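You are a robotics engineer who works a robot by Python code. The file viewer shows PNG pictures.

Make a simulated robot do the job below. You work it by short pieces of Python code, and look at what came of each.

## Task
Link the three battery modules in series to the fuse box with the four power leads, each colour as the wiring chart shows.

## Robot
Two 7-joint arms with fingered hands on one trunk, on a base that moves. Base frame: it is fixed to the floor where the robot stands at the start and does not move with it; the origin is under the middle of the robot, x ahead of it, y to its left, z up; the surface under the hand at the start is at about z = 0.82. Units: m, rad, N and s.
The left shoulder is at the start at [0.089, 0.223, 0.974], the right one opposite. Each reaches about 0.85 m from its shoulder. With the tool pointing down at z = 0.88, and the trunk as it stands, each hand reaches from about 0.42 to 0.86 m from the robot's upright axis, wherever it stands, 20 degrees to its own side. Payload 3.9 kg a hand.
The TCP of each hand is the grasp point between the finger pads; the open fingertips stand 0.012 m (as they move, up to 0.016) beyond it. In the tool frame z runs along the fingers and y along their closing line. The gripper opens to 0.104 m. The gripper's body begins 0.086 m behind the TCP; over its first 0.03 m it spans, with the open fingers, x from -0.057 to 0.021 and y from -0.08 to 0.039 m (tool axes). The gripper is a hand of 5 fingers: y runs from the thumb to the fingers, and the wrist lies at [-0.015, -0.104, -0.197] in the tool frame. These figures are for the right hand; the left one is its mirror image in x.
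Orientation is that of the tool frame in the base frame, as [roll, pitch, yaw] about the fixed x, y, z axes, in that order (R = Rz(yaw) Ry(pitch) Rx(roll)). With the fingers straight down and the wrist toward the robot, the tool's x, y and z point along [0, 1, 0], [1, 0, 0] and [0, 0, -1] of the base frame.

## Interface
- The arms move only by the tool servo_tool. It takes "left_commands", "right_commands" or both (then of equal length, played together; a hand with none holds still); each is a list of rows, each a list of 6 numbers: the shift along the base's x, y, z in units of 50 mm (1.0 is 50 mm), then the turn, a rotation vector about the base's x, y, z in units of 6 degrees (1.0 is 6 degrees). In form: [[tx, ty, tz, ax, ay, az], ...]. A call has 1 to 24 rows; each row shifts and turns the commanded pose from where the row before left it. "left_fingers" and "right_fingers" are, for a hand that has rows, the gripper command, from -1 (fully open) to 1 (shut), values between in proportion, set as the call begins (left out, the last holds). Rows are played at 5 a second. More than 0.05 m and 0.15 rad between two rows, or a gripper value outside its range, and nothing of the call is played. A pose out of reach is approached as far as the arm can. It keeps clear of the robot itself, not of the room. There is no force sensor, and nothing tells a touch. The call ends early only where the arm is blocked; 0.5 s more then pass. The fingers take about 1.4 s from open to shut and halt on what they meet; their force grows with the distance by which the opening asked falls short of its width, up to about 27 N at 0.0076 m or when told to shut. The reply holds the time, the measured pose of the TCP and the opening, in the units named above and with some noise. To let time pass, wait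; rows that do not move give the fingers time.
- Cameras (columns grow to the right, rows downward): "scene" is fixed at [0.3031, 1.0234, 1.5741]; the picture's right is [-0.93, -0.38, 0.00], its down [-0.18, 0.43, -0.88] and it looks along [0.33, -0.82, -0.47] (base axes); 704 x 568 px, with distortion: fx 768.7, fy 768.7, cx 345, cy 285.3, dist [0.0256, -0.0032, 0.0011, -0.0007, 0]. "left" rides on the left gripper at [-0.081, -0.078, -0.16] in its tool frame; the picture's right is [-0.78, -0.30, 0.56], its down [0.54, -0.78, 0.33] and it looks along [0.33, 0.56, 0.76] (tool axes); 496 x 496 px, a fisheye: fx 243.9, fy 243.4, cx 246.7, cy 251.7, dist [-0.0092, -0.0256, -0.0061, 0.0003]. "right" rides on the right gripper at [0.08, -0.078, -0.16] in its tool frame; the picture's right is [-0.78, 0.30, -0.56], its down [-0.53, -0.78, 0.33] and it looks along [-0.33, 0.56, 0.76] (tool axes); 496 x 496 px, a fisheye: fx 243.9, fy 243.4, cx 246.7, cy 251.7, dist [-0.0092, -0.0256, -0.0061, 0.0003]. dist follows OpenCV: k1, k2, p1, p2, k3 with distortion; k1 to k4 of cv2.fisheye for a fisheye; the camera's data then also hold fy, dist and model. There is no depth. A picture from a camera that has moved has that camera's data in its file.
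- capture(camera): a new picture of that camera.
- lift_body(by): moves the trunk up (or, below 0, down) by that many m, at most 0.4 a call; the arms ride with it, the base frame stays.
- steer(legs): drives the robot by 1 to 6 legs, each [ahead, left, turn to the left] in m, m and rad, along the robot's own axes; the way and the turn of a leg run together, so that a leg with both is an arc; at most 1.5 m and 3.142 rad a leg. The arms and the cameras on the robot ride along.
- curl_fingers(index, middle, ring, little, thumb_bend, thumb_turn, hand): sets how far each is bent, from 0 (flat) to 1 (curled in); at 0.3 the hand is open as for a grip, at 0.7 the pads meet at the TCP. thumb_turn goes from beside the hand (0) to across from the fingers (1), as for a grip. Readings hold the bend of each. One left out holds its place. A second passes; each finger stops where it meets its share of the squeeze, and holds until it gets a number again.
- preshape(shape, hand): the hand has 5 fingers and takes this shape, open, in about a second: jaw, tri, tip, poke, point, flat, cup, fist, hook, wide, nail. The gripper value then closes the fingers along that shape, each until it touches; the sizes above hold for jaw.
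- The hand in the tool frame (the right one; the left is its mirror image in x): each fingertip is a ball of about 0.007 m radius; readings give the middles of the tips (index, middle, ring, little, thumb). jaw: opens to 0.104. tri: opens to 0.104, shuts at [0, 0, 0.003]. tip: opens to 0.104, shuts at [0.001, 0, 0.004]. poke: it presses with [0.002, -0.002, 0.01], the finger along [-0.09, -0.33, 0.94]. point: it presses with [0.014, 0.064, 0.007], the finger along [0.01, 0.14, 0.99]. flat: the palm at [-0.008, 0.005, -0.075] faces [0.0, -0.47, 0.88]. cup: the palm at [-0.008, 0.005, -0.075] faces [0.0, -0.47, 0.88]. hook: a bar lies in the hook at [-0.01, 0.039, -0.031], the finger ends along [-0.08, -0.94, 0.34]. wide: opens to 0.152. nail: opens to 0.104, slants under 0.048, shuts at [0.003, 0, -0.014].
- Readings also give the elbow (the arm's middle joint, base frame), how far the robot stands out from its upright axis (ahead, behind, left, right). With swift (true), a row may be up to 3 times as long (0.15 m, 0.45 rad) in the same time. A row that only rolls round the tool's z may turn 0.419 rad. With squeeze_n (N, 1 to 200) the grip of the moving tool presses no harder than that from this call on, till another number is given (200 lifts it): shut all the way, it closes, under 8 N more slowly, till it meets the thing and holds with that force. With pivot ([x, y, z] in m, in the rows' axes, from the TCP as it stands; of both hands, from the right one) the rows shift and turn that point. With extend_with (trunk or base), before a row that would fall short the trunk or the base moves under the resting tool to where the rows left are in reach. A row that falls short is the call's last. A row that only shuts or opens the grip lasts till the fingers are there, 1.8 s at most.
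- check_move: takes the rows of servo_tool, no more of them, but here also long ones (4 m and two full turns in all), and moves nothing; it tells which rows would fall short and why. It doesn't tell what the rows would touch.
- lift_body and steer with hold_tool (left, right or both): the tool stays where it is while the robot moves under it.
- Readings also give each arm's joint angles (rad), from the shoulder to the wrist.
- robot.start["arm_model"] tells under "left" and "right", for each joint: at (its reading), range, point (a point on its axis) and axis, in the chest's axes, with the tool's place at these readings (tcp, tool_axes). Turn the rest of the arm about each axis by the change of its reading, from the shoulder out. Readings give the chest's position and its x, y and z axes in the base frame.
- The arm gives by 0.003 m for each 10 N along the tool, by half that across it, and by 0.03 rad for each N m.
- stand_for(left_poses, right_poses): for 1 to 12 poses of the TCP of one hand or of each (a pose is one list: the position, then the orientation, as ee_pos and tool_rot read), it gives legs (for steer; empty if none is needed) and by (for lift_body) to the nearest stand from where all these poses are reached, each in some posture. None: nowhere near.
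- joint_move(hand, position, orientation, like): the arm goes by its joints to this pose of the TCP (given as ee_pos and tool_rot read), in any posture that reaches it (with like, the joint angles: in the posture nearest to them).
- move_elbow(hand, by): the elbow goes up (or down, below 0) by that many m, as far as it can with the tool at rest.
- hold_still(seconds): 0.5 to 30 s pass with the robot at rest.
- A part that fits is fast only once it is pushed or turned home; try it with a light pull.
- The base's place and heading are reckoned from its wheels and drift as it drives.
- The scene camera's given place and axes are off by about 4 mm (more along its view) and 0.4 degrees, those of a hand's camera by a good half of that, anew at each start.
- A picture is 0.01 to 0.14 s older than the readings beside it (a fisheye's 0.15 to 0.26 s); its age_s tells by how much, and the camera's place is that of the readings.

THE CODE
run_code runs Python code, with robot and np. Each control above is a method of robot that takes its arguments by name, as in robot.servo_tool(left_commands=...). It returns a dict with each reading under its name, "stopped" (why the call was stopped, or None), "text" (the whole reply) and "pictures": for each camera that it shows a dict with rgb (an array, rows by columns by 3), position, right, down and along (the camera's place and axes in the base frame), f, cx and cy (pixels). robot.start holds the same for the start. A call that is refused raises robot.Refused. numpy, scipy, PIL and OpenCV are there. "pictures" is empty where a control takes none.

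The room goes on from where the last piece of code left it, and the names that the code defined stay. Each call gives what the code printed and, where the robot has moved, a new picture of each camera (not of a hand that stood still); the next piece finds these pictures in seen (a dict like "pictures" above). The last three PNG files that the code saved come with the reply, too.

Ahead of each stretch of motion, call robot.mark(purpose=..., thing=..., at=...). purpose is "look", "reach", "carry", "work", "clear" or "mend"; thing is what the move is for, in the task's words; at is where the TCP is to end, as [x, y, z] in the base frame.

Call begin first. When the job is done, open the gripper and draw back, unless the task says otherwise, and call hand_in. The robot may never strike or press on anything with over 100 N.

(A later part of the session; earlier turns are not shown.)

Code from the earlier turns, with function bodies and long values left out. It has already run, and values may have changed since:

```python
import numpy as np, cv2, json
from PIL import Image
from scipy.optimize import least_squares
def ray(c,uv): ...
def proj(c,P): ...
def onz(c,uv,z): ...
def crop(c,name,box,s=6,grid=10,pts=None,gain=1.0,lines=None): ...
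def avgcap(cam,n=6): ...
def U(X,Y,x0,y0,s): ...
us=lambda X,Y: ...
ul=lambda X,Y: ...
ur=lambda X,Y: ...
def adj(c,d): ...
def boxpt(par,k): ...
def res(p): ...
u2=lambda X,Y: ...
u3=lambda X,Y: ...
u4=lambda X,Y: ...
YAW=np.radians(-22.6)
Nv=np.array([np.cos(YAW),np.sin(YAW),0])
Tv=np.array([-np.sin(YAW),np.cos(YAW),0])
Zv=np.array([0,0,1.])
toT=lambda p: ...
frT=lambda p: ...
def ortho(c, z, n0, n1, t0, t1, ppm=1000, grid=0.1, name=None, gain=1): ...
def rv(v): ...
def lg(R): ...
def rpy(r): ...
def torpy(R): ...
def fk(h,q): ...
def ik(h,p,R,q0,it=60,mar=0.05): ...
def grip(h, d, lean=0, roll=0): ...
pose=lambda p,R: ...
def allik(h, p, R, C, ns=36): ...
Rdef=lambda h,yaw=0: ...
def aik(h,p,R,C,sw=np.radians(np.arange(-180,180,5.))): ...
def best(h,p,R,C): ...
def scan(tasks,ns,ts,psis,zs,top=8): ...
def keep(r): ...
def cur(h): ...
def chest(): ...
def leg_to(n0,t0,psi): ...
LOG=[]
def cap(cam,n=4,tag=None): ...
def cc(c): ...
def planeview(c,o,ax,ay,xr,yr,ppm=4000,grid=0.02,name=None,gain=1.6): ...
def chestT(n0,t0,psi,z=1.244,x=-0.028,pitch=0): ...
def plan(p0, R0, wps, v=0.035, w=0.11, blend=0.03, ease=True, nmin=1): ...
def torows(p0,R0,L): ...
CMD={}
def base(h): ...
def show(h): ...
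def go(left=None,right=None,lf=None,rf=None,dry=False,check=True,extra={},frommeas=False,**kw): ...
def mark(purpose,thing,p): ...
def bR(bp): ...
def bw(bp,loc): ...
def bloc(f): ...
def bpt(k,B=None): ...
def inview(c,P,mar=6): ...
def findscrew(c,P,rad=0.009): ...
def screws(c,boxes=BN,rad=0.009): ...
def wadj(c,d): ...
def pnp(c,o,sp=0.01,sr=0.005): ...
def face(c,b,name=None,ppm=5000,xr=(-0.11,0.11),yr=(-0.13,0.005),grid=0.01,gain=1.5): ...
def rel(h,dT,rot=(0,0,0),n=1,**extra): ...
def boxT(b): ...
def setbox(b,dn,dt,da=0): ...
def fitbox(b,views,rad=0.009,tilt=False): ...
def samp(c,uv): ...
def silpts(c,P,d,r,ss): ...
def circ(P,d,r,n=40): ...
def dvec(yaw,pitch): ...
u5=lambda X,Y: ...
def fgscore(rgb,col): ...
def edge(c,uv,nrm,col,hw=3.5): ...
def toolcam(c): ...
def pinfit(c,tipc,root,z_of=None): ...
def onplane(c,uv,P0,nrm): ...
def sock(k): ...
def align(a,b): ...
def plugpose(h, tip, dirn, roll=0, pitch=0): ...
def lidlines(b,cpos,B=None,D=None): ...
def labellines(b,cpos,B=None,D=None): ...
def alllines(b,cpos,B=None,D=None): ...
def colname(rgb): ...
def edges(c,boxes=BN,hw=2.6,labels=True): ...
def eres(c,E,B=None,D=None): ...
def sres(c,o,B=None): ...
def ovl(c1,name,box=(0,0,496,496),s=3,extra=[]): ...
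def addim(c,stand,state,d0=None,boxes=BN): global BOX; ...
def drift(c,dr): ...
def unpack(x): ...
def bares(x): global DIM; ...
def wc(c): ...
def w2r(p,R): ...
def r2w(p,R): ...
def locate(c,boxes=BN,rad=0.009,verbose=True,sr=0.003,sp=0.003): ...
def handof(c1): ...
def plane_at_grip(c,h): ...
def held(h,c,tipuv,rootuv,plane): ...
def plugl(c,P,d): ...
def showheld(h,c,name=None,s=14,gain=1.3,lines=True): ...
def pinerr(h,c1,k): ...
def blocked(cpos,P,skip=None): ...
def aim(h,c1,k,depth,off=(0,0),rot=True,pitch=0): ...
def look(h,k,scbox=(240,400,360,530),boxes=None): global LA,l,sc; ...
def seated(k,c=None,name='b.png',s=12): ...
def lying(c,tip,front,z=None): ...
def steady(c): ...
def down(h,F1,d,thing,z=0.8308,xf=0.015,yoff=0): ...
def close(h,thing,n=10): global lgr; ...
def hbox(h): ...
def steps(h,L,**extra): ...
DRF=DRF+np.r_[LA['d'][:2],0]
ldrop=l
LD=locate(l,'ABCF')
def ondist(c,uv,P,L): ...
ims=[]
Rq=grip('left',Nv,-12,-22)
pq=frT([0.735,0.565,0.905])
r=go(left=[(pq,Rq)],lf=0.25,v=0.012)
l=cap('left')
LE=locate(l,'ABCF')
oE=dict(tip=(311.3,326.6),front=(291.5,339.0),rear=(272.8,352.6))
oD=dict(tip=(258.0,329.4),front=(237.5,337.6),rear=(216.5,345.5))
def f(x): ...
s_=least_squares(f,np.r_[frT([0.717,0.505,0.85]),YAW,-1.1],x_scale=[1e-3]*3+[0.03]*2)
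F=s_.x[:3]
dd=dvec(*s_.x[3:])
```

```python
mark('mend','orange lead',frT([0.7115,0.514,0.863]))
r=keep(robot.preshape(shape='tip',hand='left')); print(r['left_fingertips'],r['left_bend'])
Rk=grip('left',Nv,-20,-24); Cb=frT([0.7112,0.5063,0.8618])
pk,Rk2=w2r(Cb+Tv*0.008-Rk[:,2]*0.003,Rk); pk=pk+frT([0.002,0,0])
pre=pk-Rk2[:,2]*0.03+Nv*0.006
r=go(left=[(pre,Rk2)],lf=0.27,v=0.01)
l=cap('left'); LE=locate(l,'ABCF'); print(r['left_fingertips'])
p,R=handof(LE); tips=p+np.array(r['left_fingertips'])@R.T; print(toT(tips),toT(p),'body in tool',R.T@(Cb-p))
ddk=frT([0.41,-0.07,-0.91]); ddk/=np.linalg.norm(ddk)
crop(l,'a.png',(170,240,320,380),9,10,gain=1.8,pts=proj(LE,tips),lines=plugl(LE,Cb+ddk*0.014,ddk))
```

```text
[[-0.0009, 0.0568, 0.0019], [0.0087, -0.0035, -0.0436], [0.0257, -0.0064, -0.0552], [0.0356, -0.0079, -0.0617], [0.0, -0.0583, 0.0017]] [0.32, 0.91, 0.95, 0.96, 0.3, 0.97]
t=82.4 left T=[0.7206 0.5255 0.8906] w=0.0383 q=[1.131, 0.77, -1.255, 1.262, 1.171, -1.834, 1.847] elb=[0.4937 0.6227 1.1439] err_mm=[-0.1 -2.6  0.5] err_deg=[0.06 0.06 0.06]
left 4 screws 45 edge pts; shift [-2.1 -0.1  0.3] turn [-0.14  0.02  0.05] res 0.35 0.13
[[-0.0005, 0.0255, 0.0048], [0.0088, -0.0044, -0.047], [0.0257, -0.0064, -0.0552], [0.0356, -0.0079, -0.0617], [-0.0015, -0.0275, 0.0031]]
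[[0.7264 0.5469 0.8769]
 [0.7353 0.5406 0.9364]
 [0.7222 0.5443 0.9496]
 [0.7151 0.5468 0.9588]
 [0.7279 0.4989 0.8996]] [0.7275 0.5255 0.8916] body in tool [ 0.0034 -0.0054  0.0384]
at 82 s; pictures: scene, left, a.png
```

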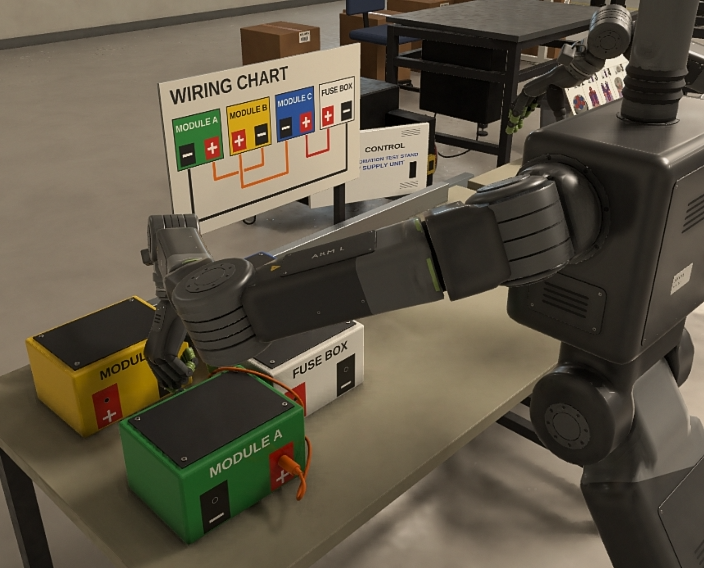

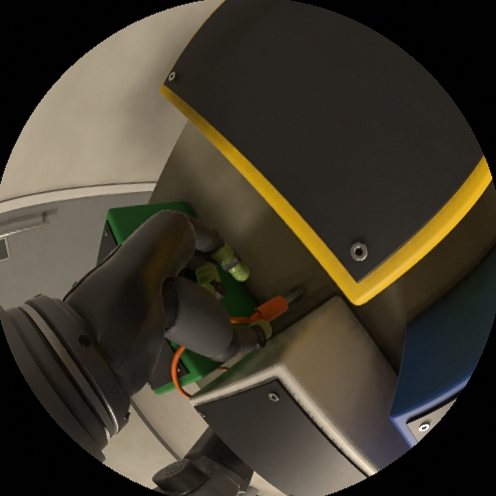

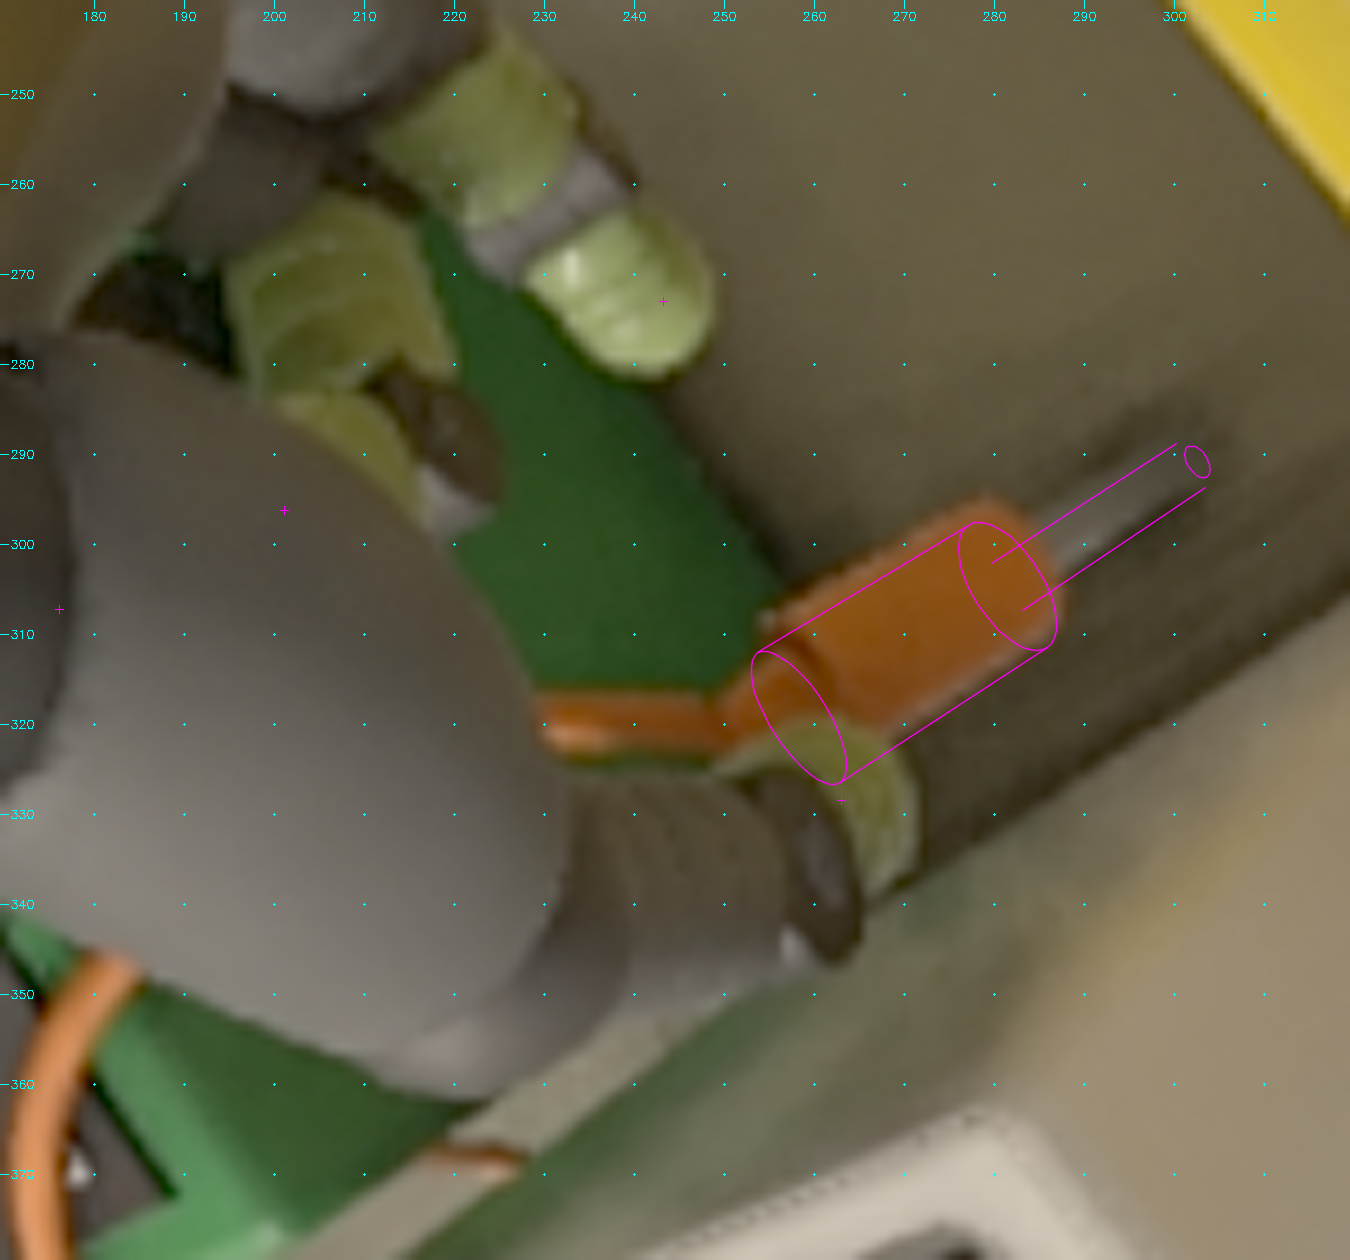

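```python
Cb=frT([0.7118,0.508,0.8618]); Rk=grip('left',Nv,-20,-21)
pw=Cb+Tv*0.0075-Rk@np.array([-0.001,-0.001,0.004])+Zv*0.0
p,R=handof(LE); Q=Rk@R.T; tgt=(CMD['left'][0]+(pw-p),Q@CMD['left'][1]); print(toT(pw))
r=go(left=[tgt],v=0.008)
l=cap('left'); LE=locate(l,'ABCF'); p,R=handof(LE); tips=p+np.array(r['left_fingertips'])@R.T; print(toT(tips[[0,4]]),toT(p),'body in tool',R.T@(Cb-p))
crop(l,'a.png',(200,245,310,345),11,10,gain=1.8,pts=proj(LE,tips),lines=plugl(LE,Cb+ddk*0.014,ddk))
```

```text
[0.7122 0.5179 0.8653]
t=84.0 left T=[0.7059 0.5204 0.8651] w=0.0383 q=[1.08, 0.764, -1.278, 1.309, 1.131, -1.819, 1.915] elb=[0.4931 0.6252 1.1335] err_mm=[ 0.5 -0.   1.3] err_deg=[-0.16  0.28 -0.03]
left 2 screws 35 edge pts; shift [-2.8  1.2  0.8] turn [-0.12 -0.07  0.08] res 0.7 0.13
[[0.7112 0.5415 0.8531]
 [0.7112 0.4925 0.8749]] [0.7124 0.5194 0.8668] body in tool [-0.0024 -0.0089  0.0085]
at 84 s; pictures: scene, left, a.png
```

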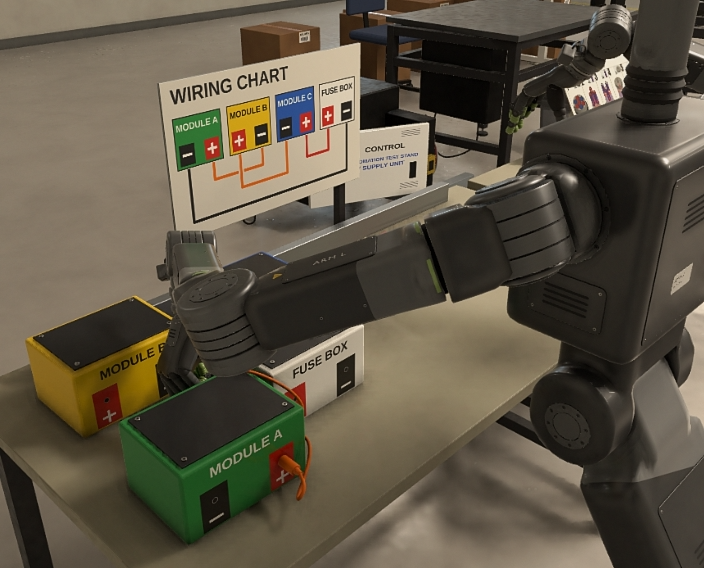

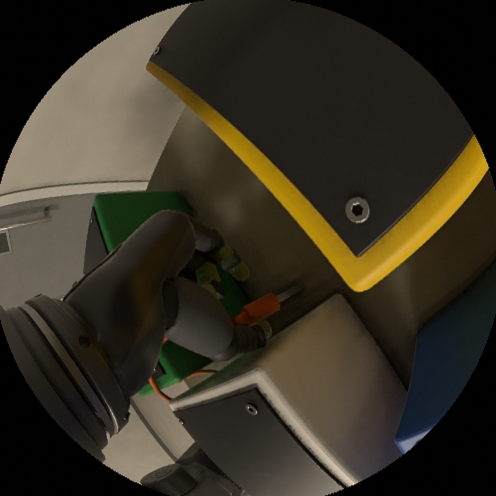

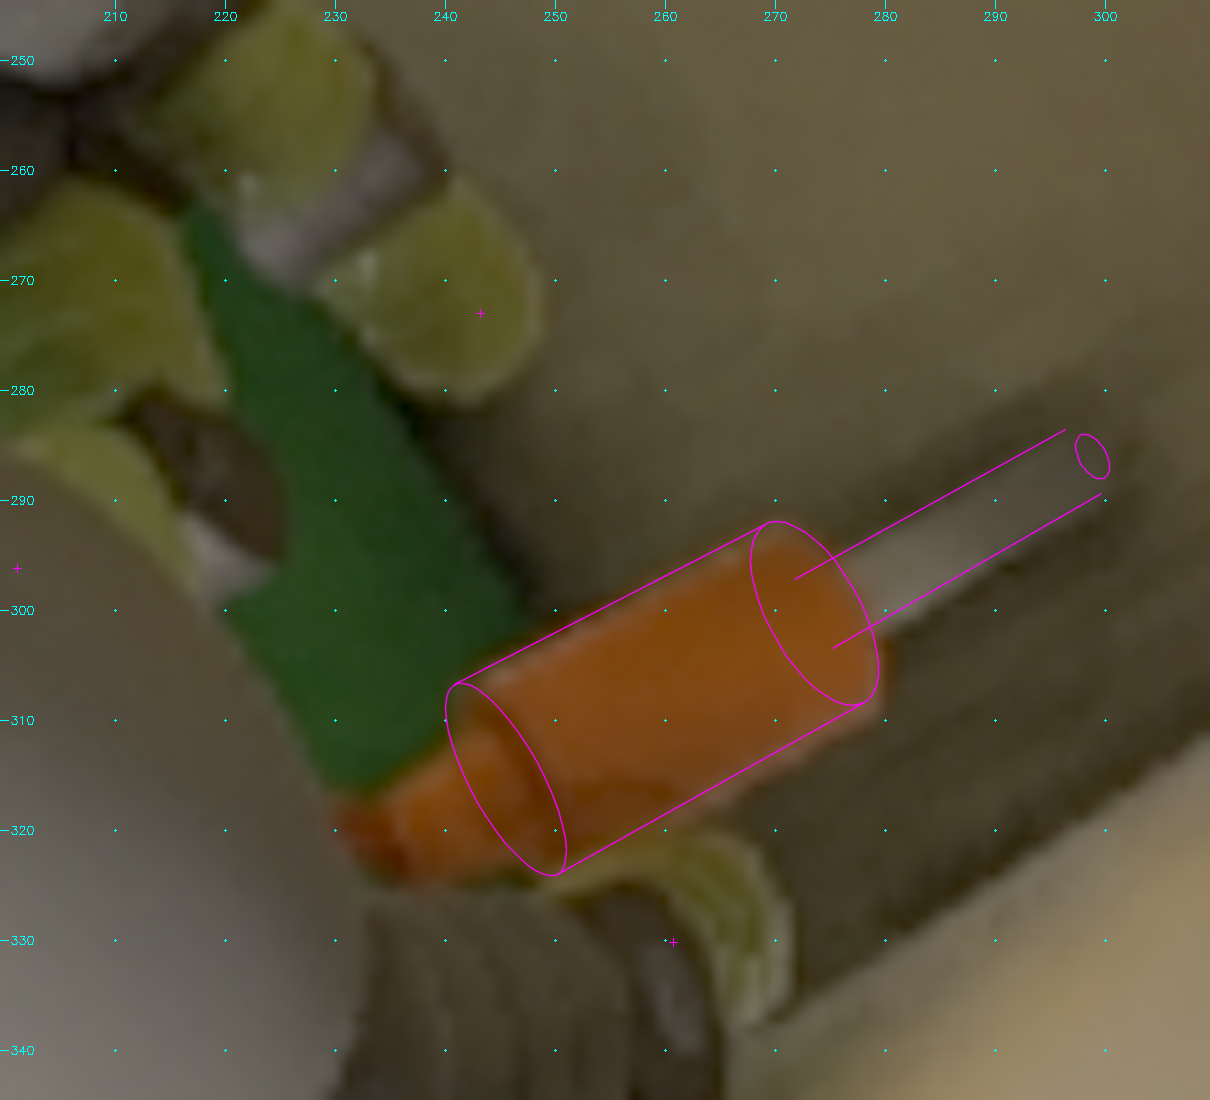

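```python
r=steps('left',[frT([0.001,-0.001,-0.003])]+[np.zeros(3)]*5,left_fingers=1.0,squeeze_n=5)
l=cap('left'); LE=locate(l,'ABCF'); p,R=handof(LE); tips=p+np.array(r['left_fingertips'])@R.T; print(r['left_fingertips'],toT(tips[[0,4]]),toT(p))
crop(l,'a.png',(200,245,310,345),11,10,gain=1.8,pts=proj(LE,tips))
```

```text
t=85.7 left T=[0.7059 0.5171 0.8623] w=0.0071 q=[1.079, 0.757, -1.278, 1.3, 1.127, -1.815, 1.913] elb=[0.4929 0.6225 1.1282] err_mm=[-0.5 -2.4  1.5] err_deg=[-0.16  0.28 -0.03]
left 2 screws 31 edge pts; shift [-2.8  1.6  0.5] turn [ 0.11 -0.08  0.04] res 0.82 0.13
[[-0.0018, -0.0008, 0.0033], [0.0088, -0.0044, -0.047], [0.0257, -0.0064, -0.0552], [0.0356, -0.0079, -0.0617], [0.0003, -0.0258, 0.003]] [[0.714  0.516  0.8599]
 [0.7121 0.493  0.8698]] [0.7135 0.5181 0.8631]
at 87 s; pictures: scene, left, a.png
```

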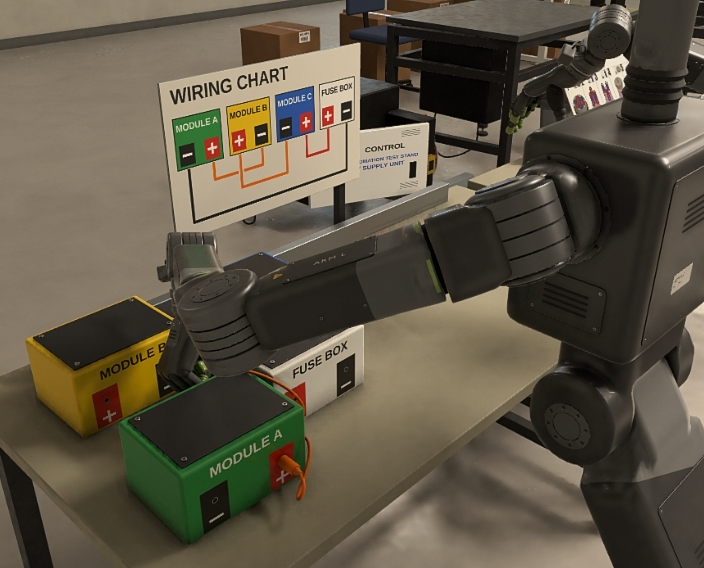

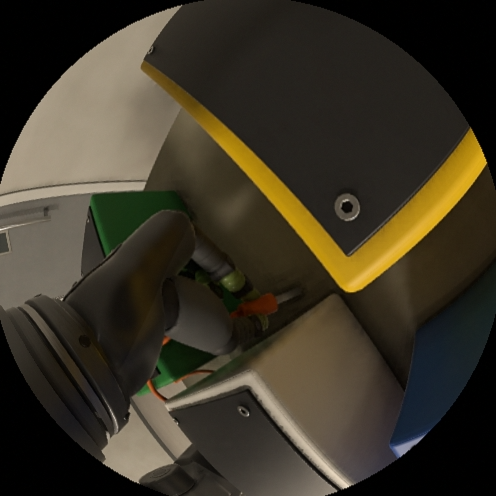

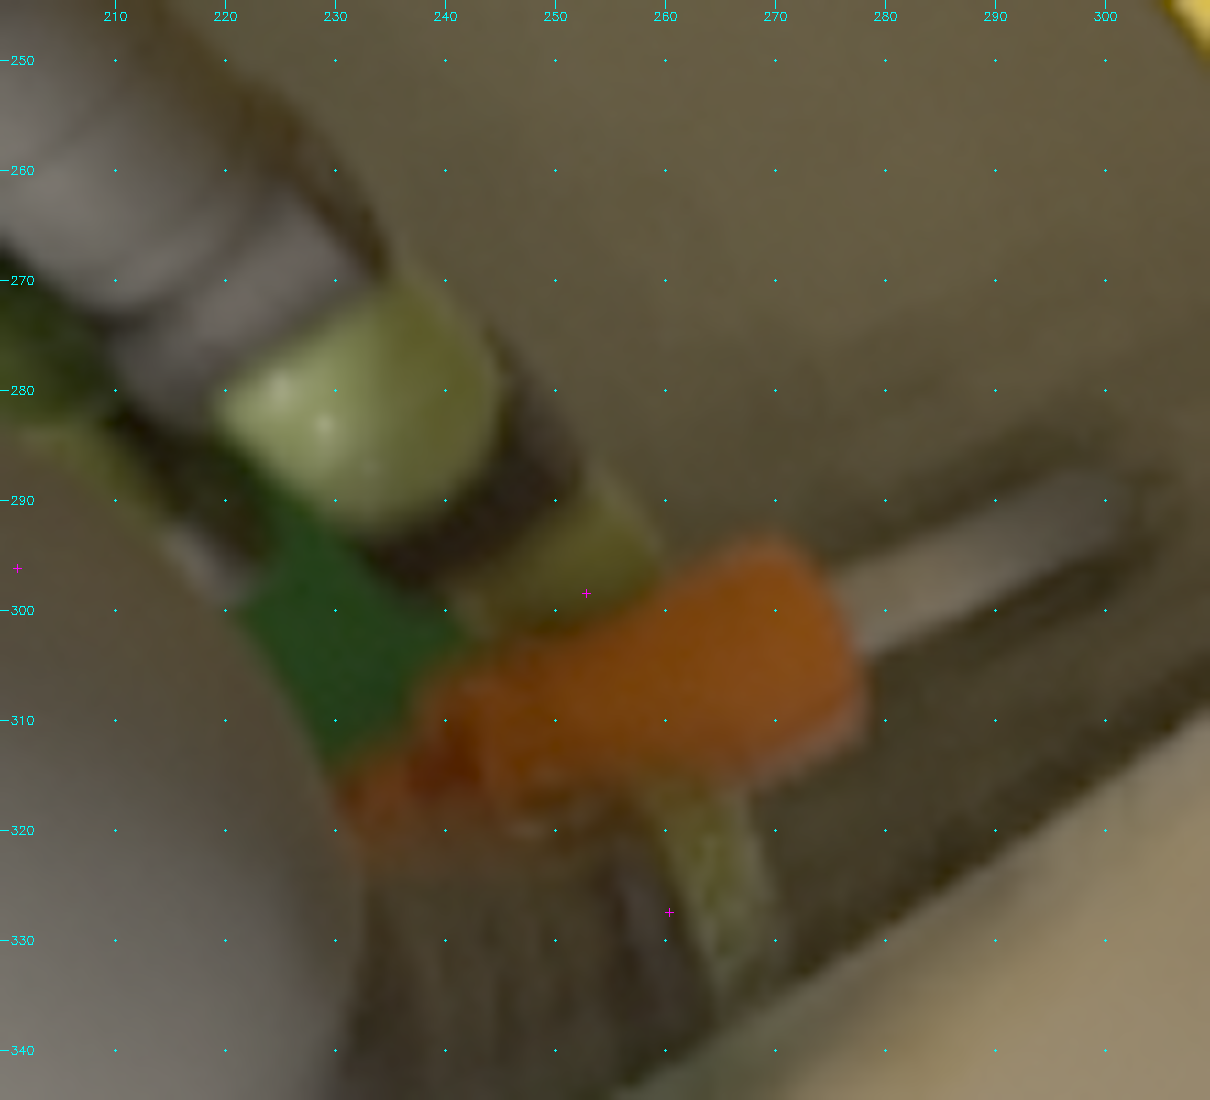

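```python
pin_t=np.array([-0.0008,-0.013,0.003])
def topinch(Pw,Rw,c1):
    p,R=handof(c1); return (CMD['left'][0]+(Pw-Rw@pin_t-p),Rw@R.T@CMD['left'][1])
wp=[topinch(frT([0.722,0.515,0.872]),grip('left',Nv,-16,-18),LE),topinch(frT([0.745,0.535,0.868]),grip('left',Nv,-4,-8),LE),topinch(frT([0.76,0.545,0.858]),grip('left',Nv,6,1),LE)]
mark('mend','orange lead',wp[-1][0])
r=go(left=wp,v=0.012,w=0.08,blend=0.01)
l=cap('left'); LE=locate(l,'ABCF'); p,R=handof(LE); tips=p+np.array(r['left_fingertips'])@R.T; print(r['left_fingertips'],toT(tips[[0,4]]),toT(p))
crop(l,'a.png',(200,245,320,345),11,10,gain=1.8,pts=proj(LE,tips))
```

```text
t=89.0 left T=[0.7515 0.5579 0.861 ] w=0.0041 q=[1.066, 0.794, -1.408, 1.501, 0.674, -1.73, 2.347] elb=[0.4848 0.6282 1.13  ] err_mm=[-0.4 -1.4  2.1] err_deg=[ 0.19 -0.04 -0.19]
left 2 screws 24 edge pts; shift [-1.8  2.1 -0.1] turn [-0.03  0.01 -0.02] res 0.04 0.05
[[-0.0018, -0.0008, 0.0033], [0.0089, -0.0038, -0.0571], [0.0248, -0.0048, -0.0644], [0.0367, -0.006, -0.0686], [0.0007, -0.0199, 0.0044]] [[0.7611 0.5575 0.8589]
 [0.7586 0.5384 0.8571]] [0.7589 0.5582 0.862 ]
at 89 s; pictures: scene, left, a.png
```

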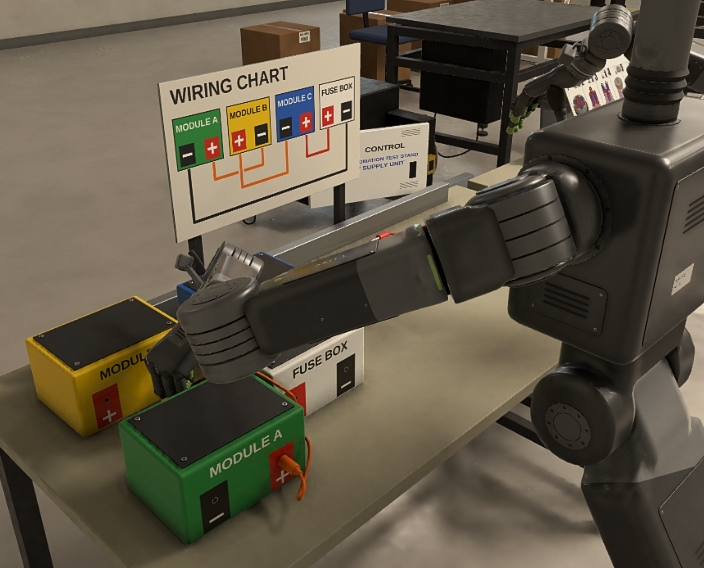

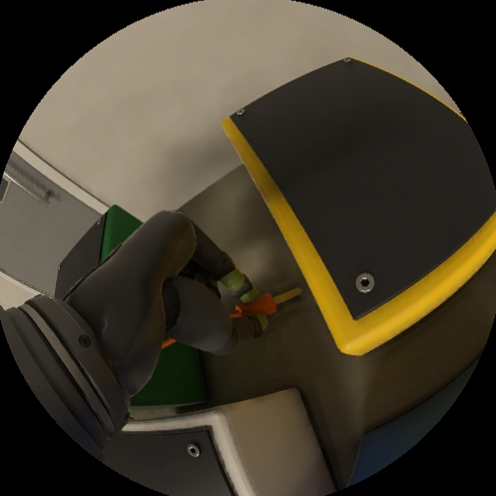

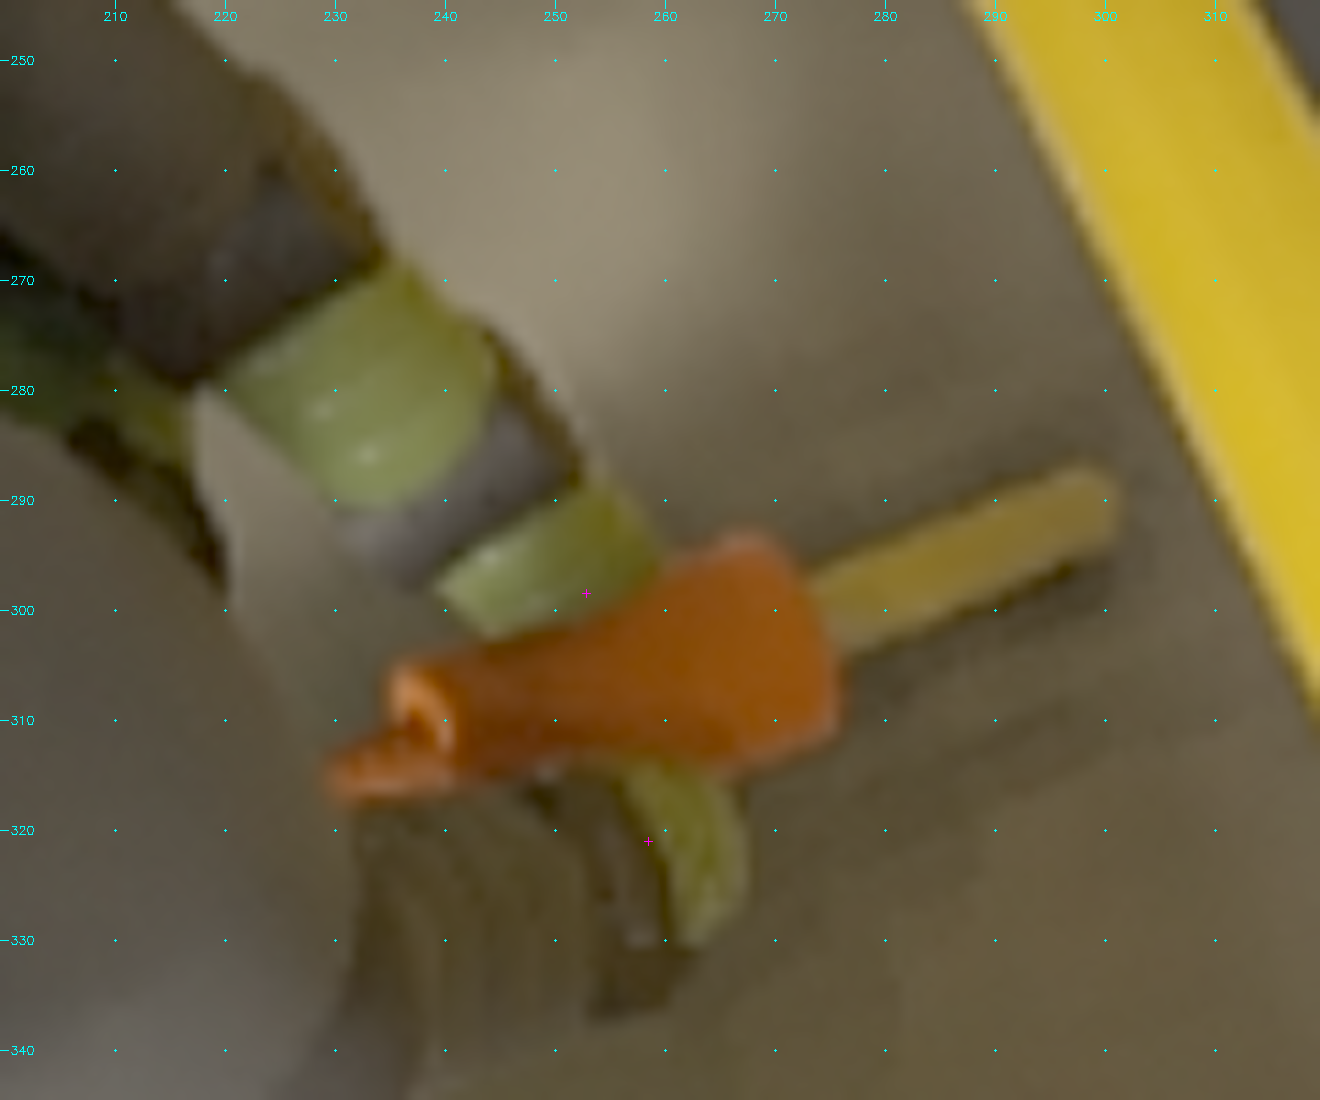

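```python
mark('mend','orange lead',cur('left')[0]+frT([-0.006,0,-0.028]))
r=steps('left',[frT(v) for v in [(0.001,0,-0.005),(0,0,-0.006),(-0.002,0,-0.005),(-0.002,0,-0.005),(-0.001,0,-0.004),(-0.001,0,-0.003)]])
l=cap('left'); LE=locate(l,'ABCF'); p,R=handof(LE); tips=p+np.array(r['left_fingertips'])@R.T; print(r['left_fingertips'],toT(tips[[0,4]]),toT(p))
crop(l,'a.png',(200,245,320,345),11,10,gain=1.8,pts=proj(LE,tips))
```

```text
t=90.9 left T=[0.7472 0.5577 0.8323] w=0.0001 q=[1.018, 0.777, -1.415, 1.464, 0.644, -1.681, 2.368] elb=[0.4819 0.6264 1.1153] err_mm=[ 0.3 -1.7  1.4] err_deg=[ 0.19  0.13 -0.24]
left 2 screws 23 edge pts; shift [-2.8  1.9  0.2] turn [-0.11 -0.02 -0.06] res 0.07 0.06
[[-0.003, -0.0024, 0.0017], [0.0096, -0.0039, -0.054], [0.0246, -0.0042, -0.0623], [0.0372, -0.0052, -0.0672], [-0.0008, -0.0172, 0.0031]] [[0.7571 0.5559 0.8323]
 [0.755  0.5411 0.8304]] [0.754  0.5583 0.8337]
at 91 s; pictures: scene, left, a.png
```

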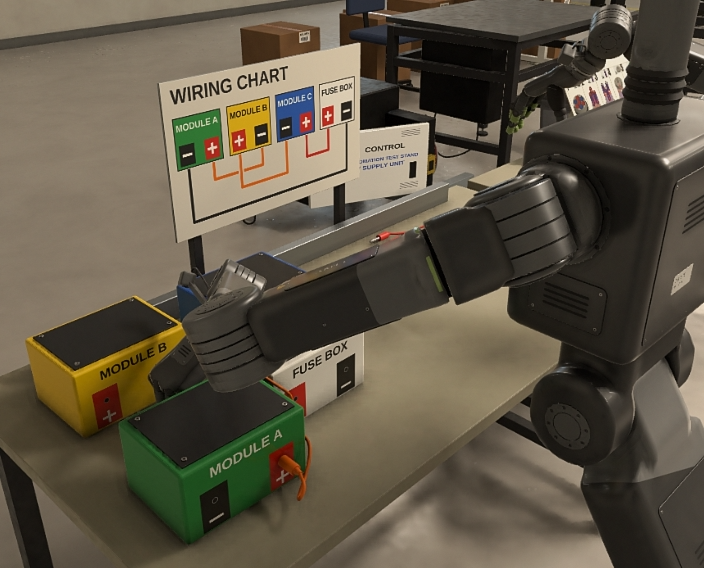

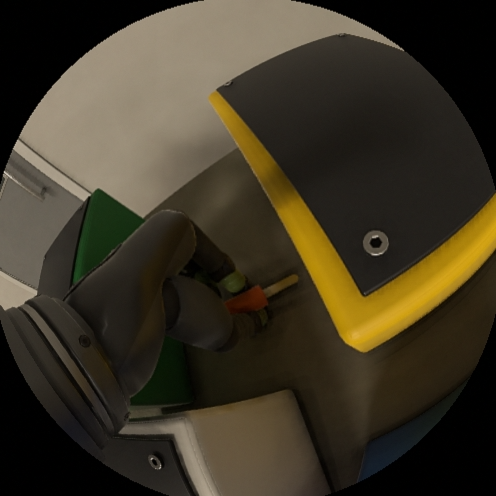

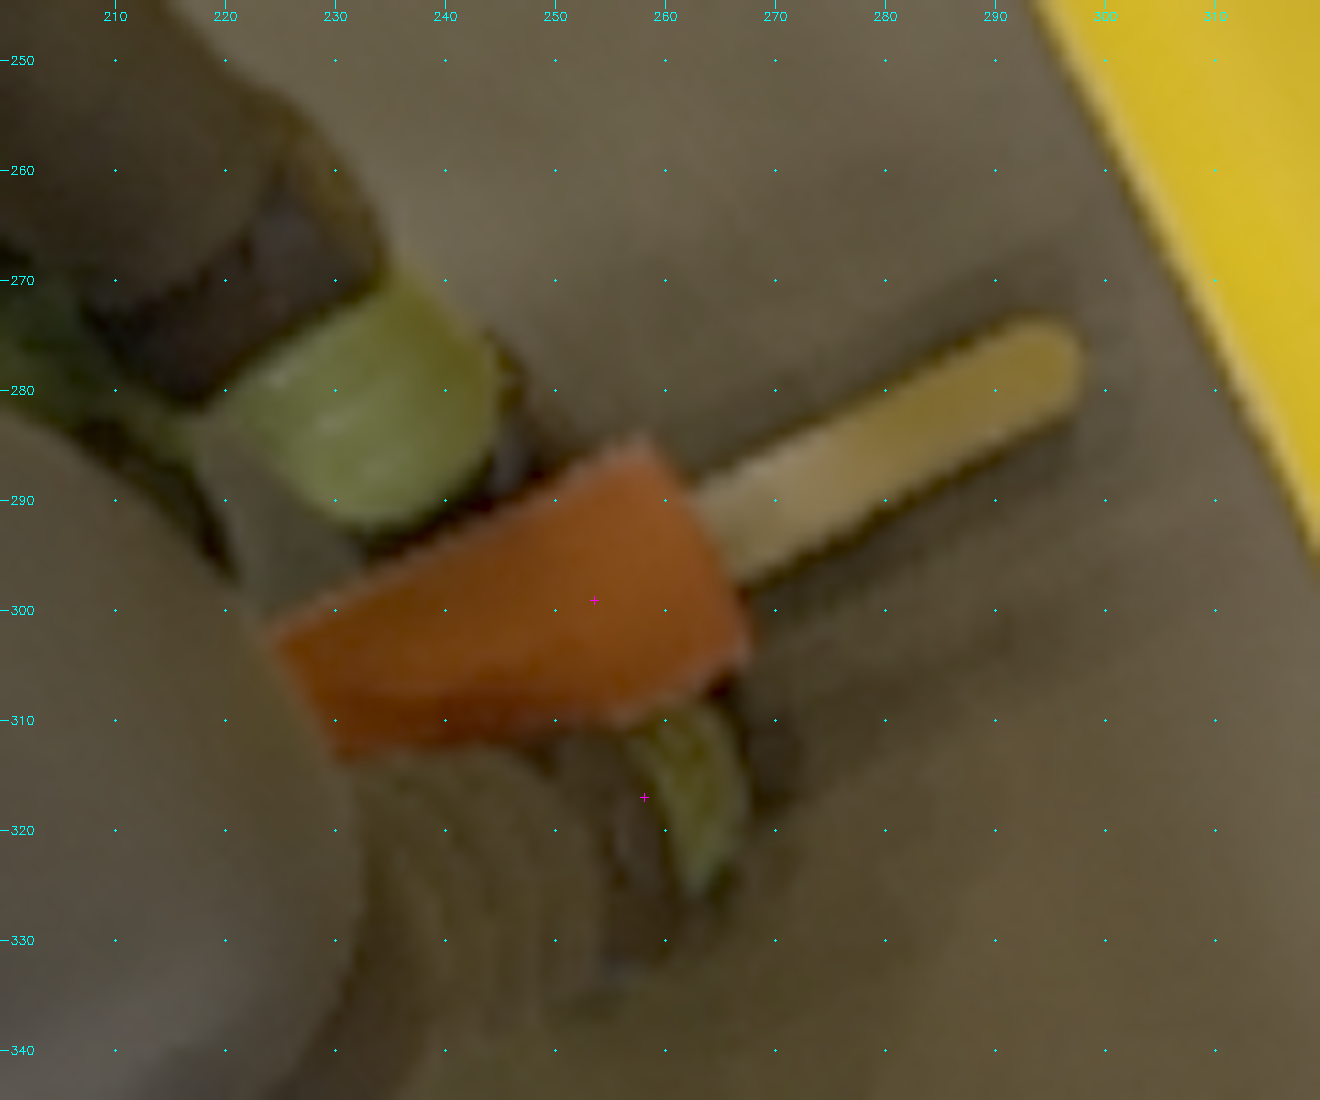

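```python
r=steps('left',[np.zeros(3)]*2,left_fingers=0.3)
l=cap('left'); LE=locate(l,'ABCF'); p,R=handof(LE); tips=p+np.array(r['left_fingertips'])@R.T; print(r['left_fingertips'],toT(tips[[0,4]]),toT(p))
crop(l,'a.png',(200,245,320,345),11,10,gain=1.8,pts=proj(LE,tips))
```

```text
t=92.3 left T=[0.7471 0.558  0.8319] w=0.039 q=[1.016, 0.778, -1.415, 1.464, 0.644, -1.681, 2.368] elb=[0.4793 0.6251 1.1181] err_mm=[ 0.3 -1.4  1. ] err_deg=[ 0.19  0.13 -0.24]
left 2 screws 22 edge pts; shift [-2.6  2.1 -0.1] turn [-0.12 -0.02 -0.05] res 0.07 0.05
[[-0.0001, 0.0262, 0.0031], [0.0094, -0.0044, -0.0476], [0.0249, -0.0067, -0.0549], [0.0358, -0.0079, -0.0613], [-0.0004, -0.0258, 0.0031]] [[0.7547 0.5851 0.8303]
 [0.7547 0.5331 0.8294]] [0.7541 0.5589 0.8329]
at 92 s; pictures: scene, left, a.png
```

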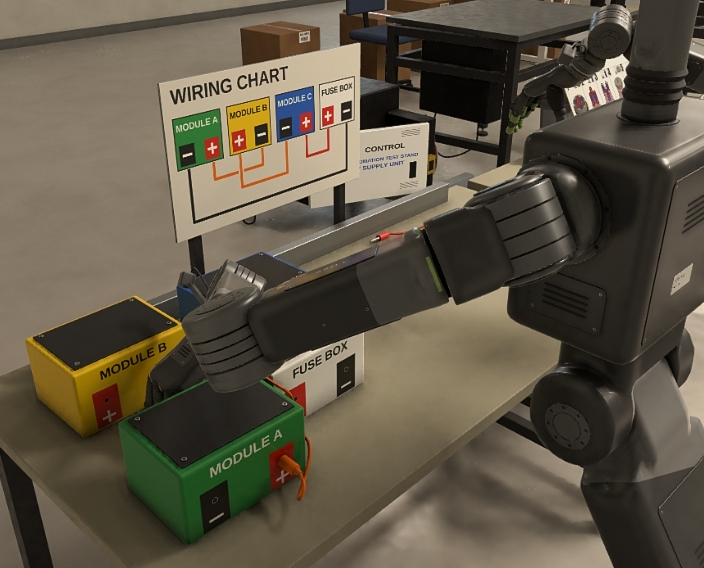

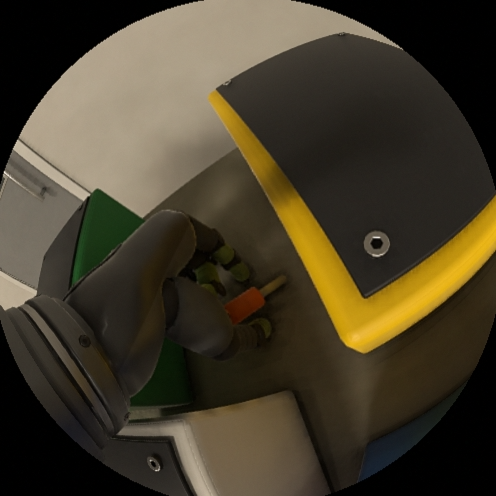

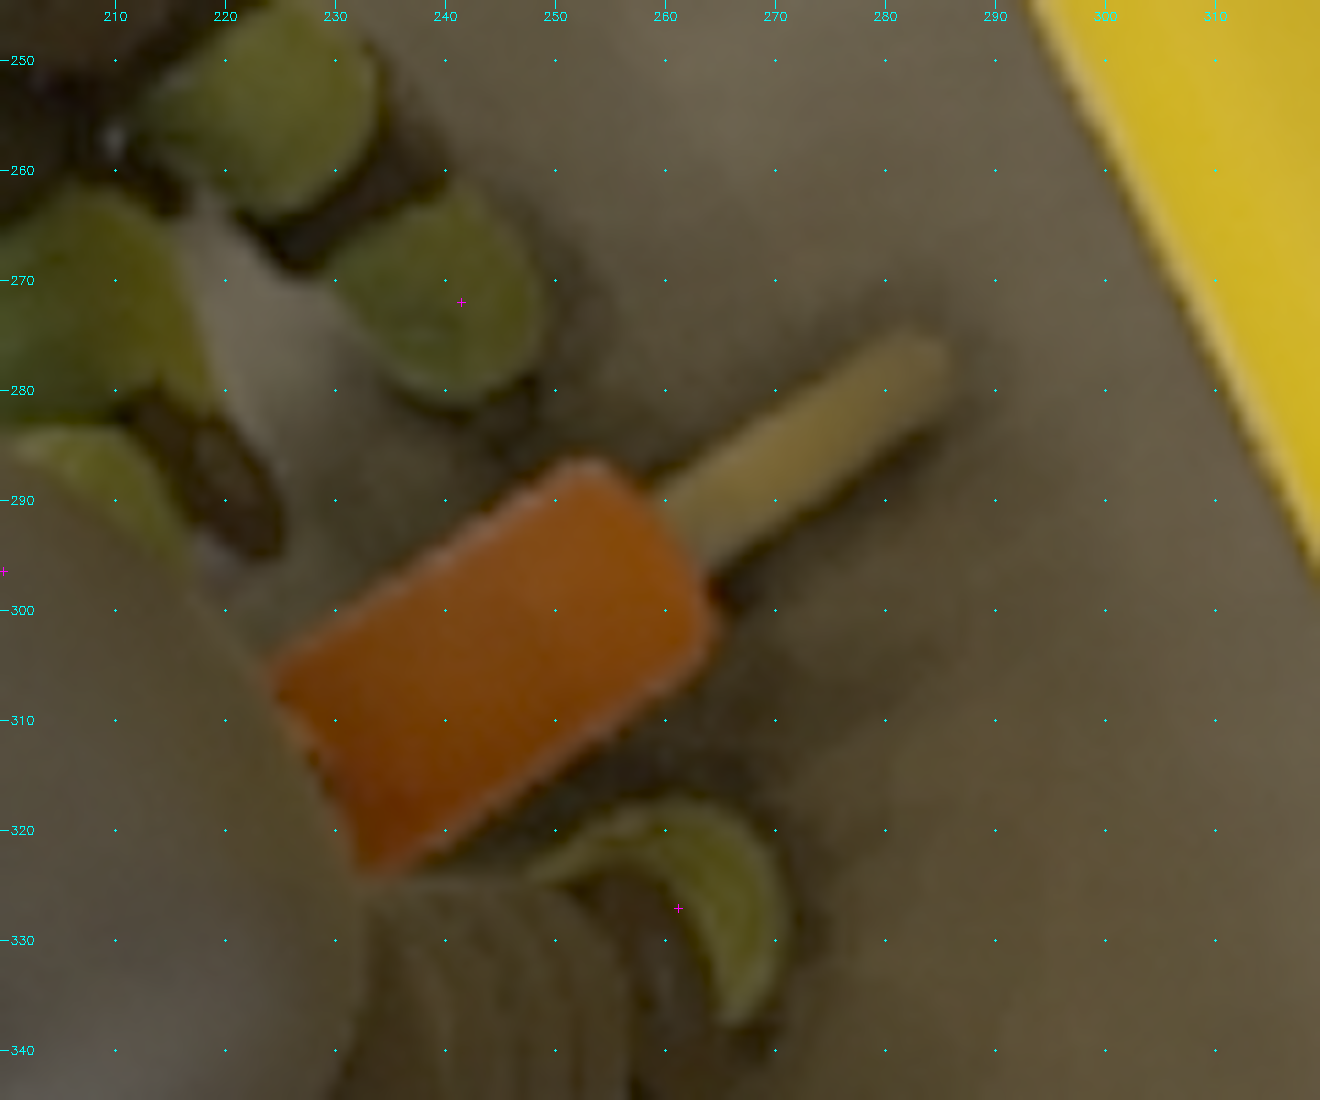

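```python
ims=[]
T=onz(LE,(284.6,277.6),0.8242)
for ang in (25,35,45):
    # direction with given slant whose front centre projects on the body axis in the picture
    f=lambda y:((proj(LE,T-dvec(y[0],-np.radians(ang))*0.05)-np.array([284.6,277.6]))@np.array([0.555,0.832]))
    y=least_squares(f,[YAW]).x[0]; dd=dvec(y,-np.radians(ang)); F=T-dd*0.029; print(ang,toT(T),toT(F-dd*0.014),toT(dd))
    ims.append(crop(l,None,(210,265,300,330),8,10,gain=1.8,lines=plugl(LE,F,dd)))
Image.fromarray(np.vstack(ims)).save('a.png')
sc=cap('scene'); Image.fromarray(np.hstack([crop(LOG[51],None,(230,340,340,520),6,10,gain=1.4),crop(sc,None,(230,340,340,520),6,10,gain=1.4)])).save('b.png')
```

```text
25 [0.7859 0.5637 0.8242] [0.7492 0.5504 0.8424] [ 0.8518  0.3096 -0.4226]
35 [0.7859 0.5637 0.8242] [0.7545 0.5477 0.8489] [ 0.7299  0.3718 -0.5736]
45 [0.7859 0.5637 0.8242] [0.7614 0.5457 0.8546] [ 0.5687  0.4203 -0.7071]
at 92 s; pictures: a.png, b.png
```

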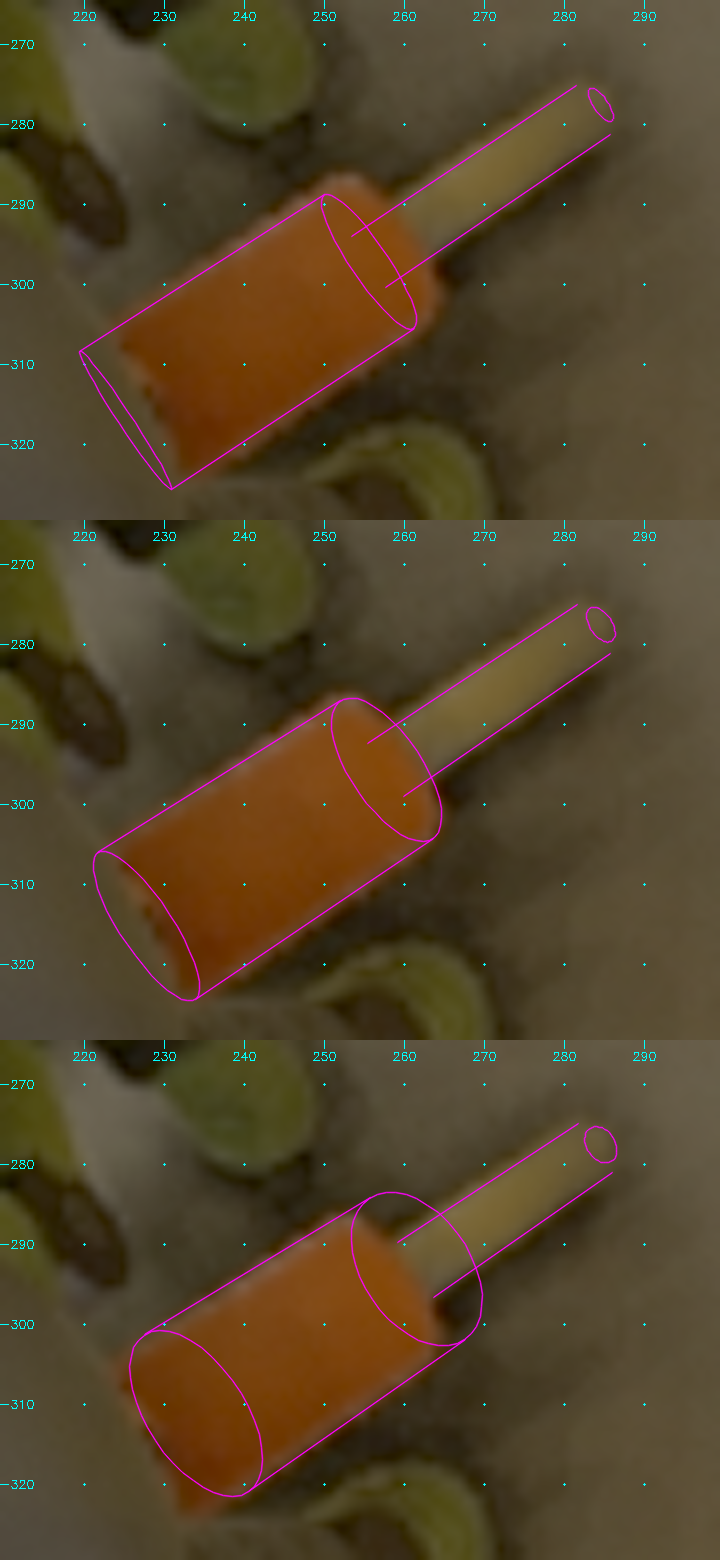

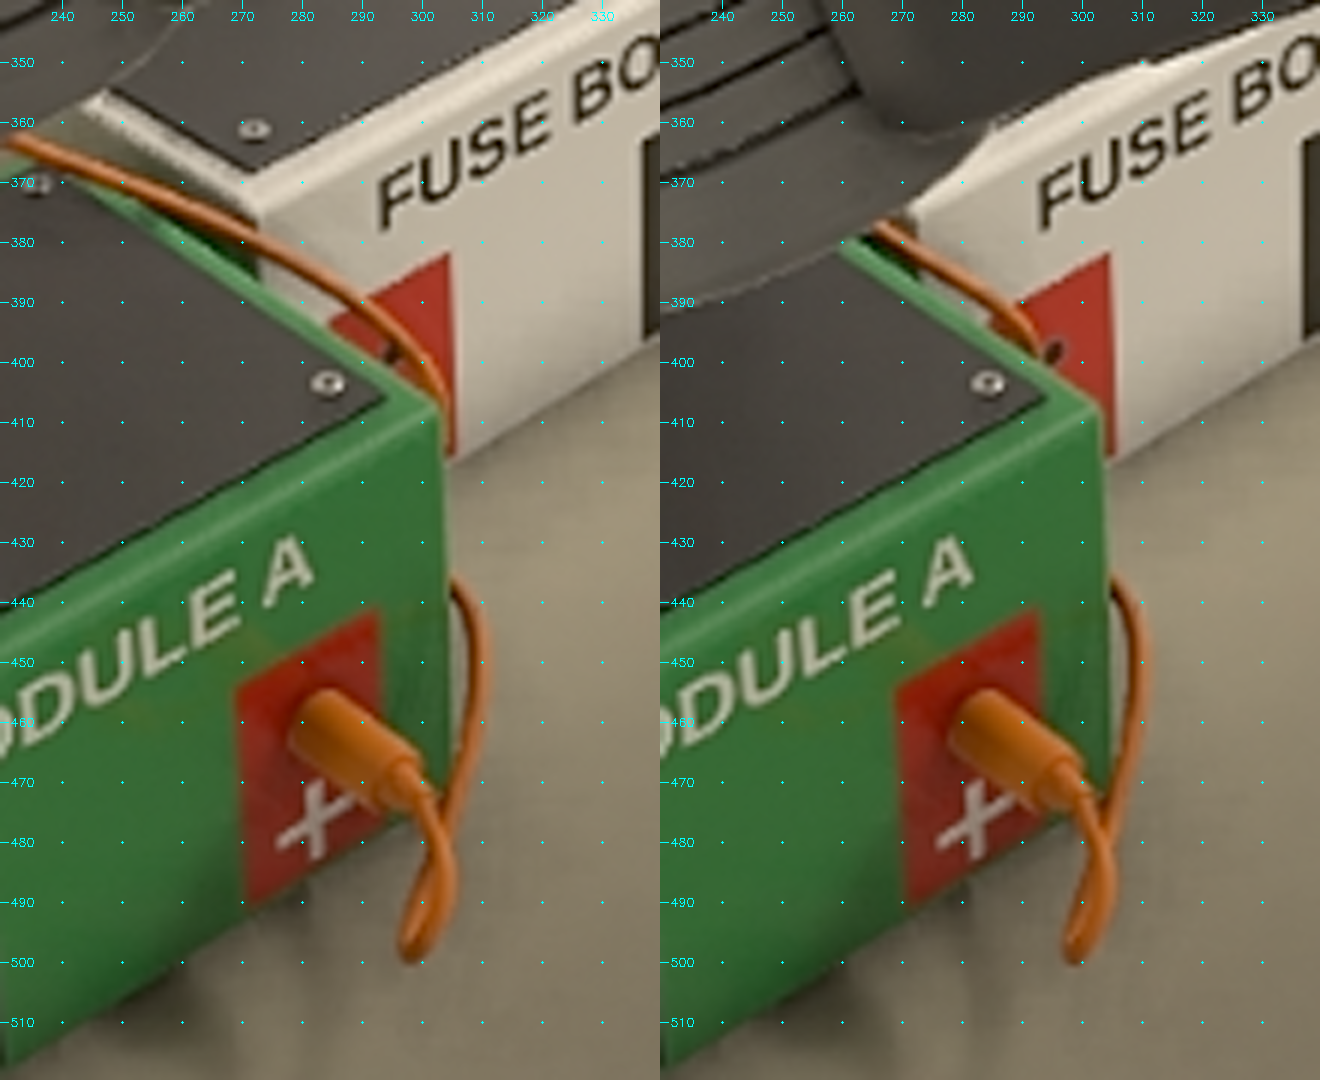

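```python
def wgo(h,c1,Ws,**kw):
    # world poses -> commands, using the located hand as the reference
    p,R=handof(c1); pr,Rr=cur(h) if kw.pop('meas',True) else CMD[h]
    pc,Rc=base(h)
    return go(**{h:[(pr+rv(-Zv*DRF[2])@(P-p),Rw@R.T@Rr) for P,Rw in Ws]},**kw)
dk=frT([np.cos(np.radians(22)),np.sin(np.radians(22)),0]); Rk=grip('left',dk,2,2)
mark('mend','orange lead',frT([0.745,0.548,0.875]))
r=wgo('left',LE,[(frT([0.754,0.559,0.86]),handof(LE)[1]),(frT([0.754,0.556,0.882]),grip('left',frT([1,0.15,0]),3,1))],v=0.015,blend=0.005)
r=keep(robot.preshape(shape='tri',hand='left'))
l=cap('left'); LE=locate(l,'ABCF')
crop(l,'a.png',(215,265,335,365),11,10,gain=1.8)
```

```text
t=93.9 left T=[0.7479 0.5533 0.8825] w=0.0385 q=[1.112, 0.749, -1.375, 1.445, 0.773, -1.873, 2.402] elb=[0.4981 0.6173 1.1326] err_mm=[ 0.8 -1.8  1.5] err_deg=[-0.16 -0.14  0.03]
left 5 screws 28 edge pts; shift [-2.8  2.3 -0. ] turn [-0.08 -0.03 -0.01] res 0.31 0.04
at 95 s; pictures: scene, left, a.png
```

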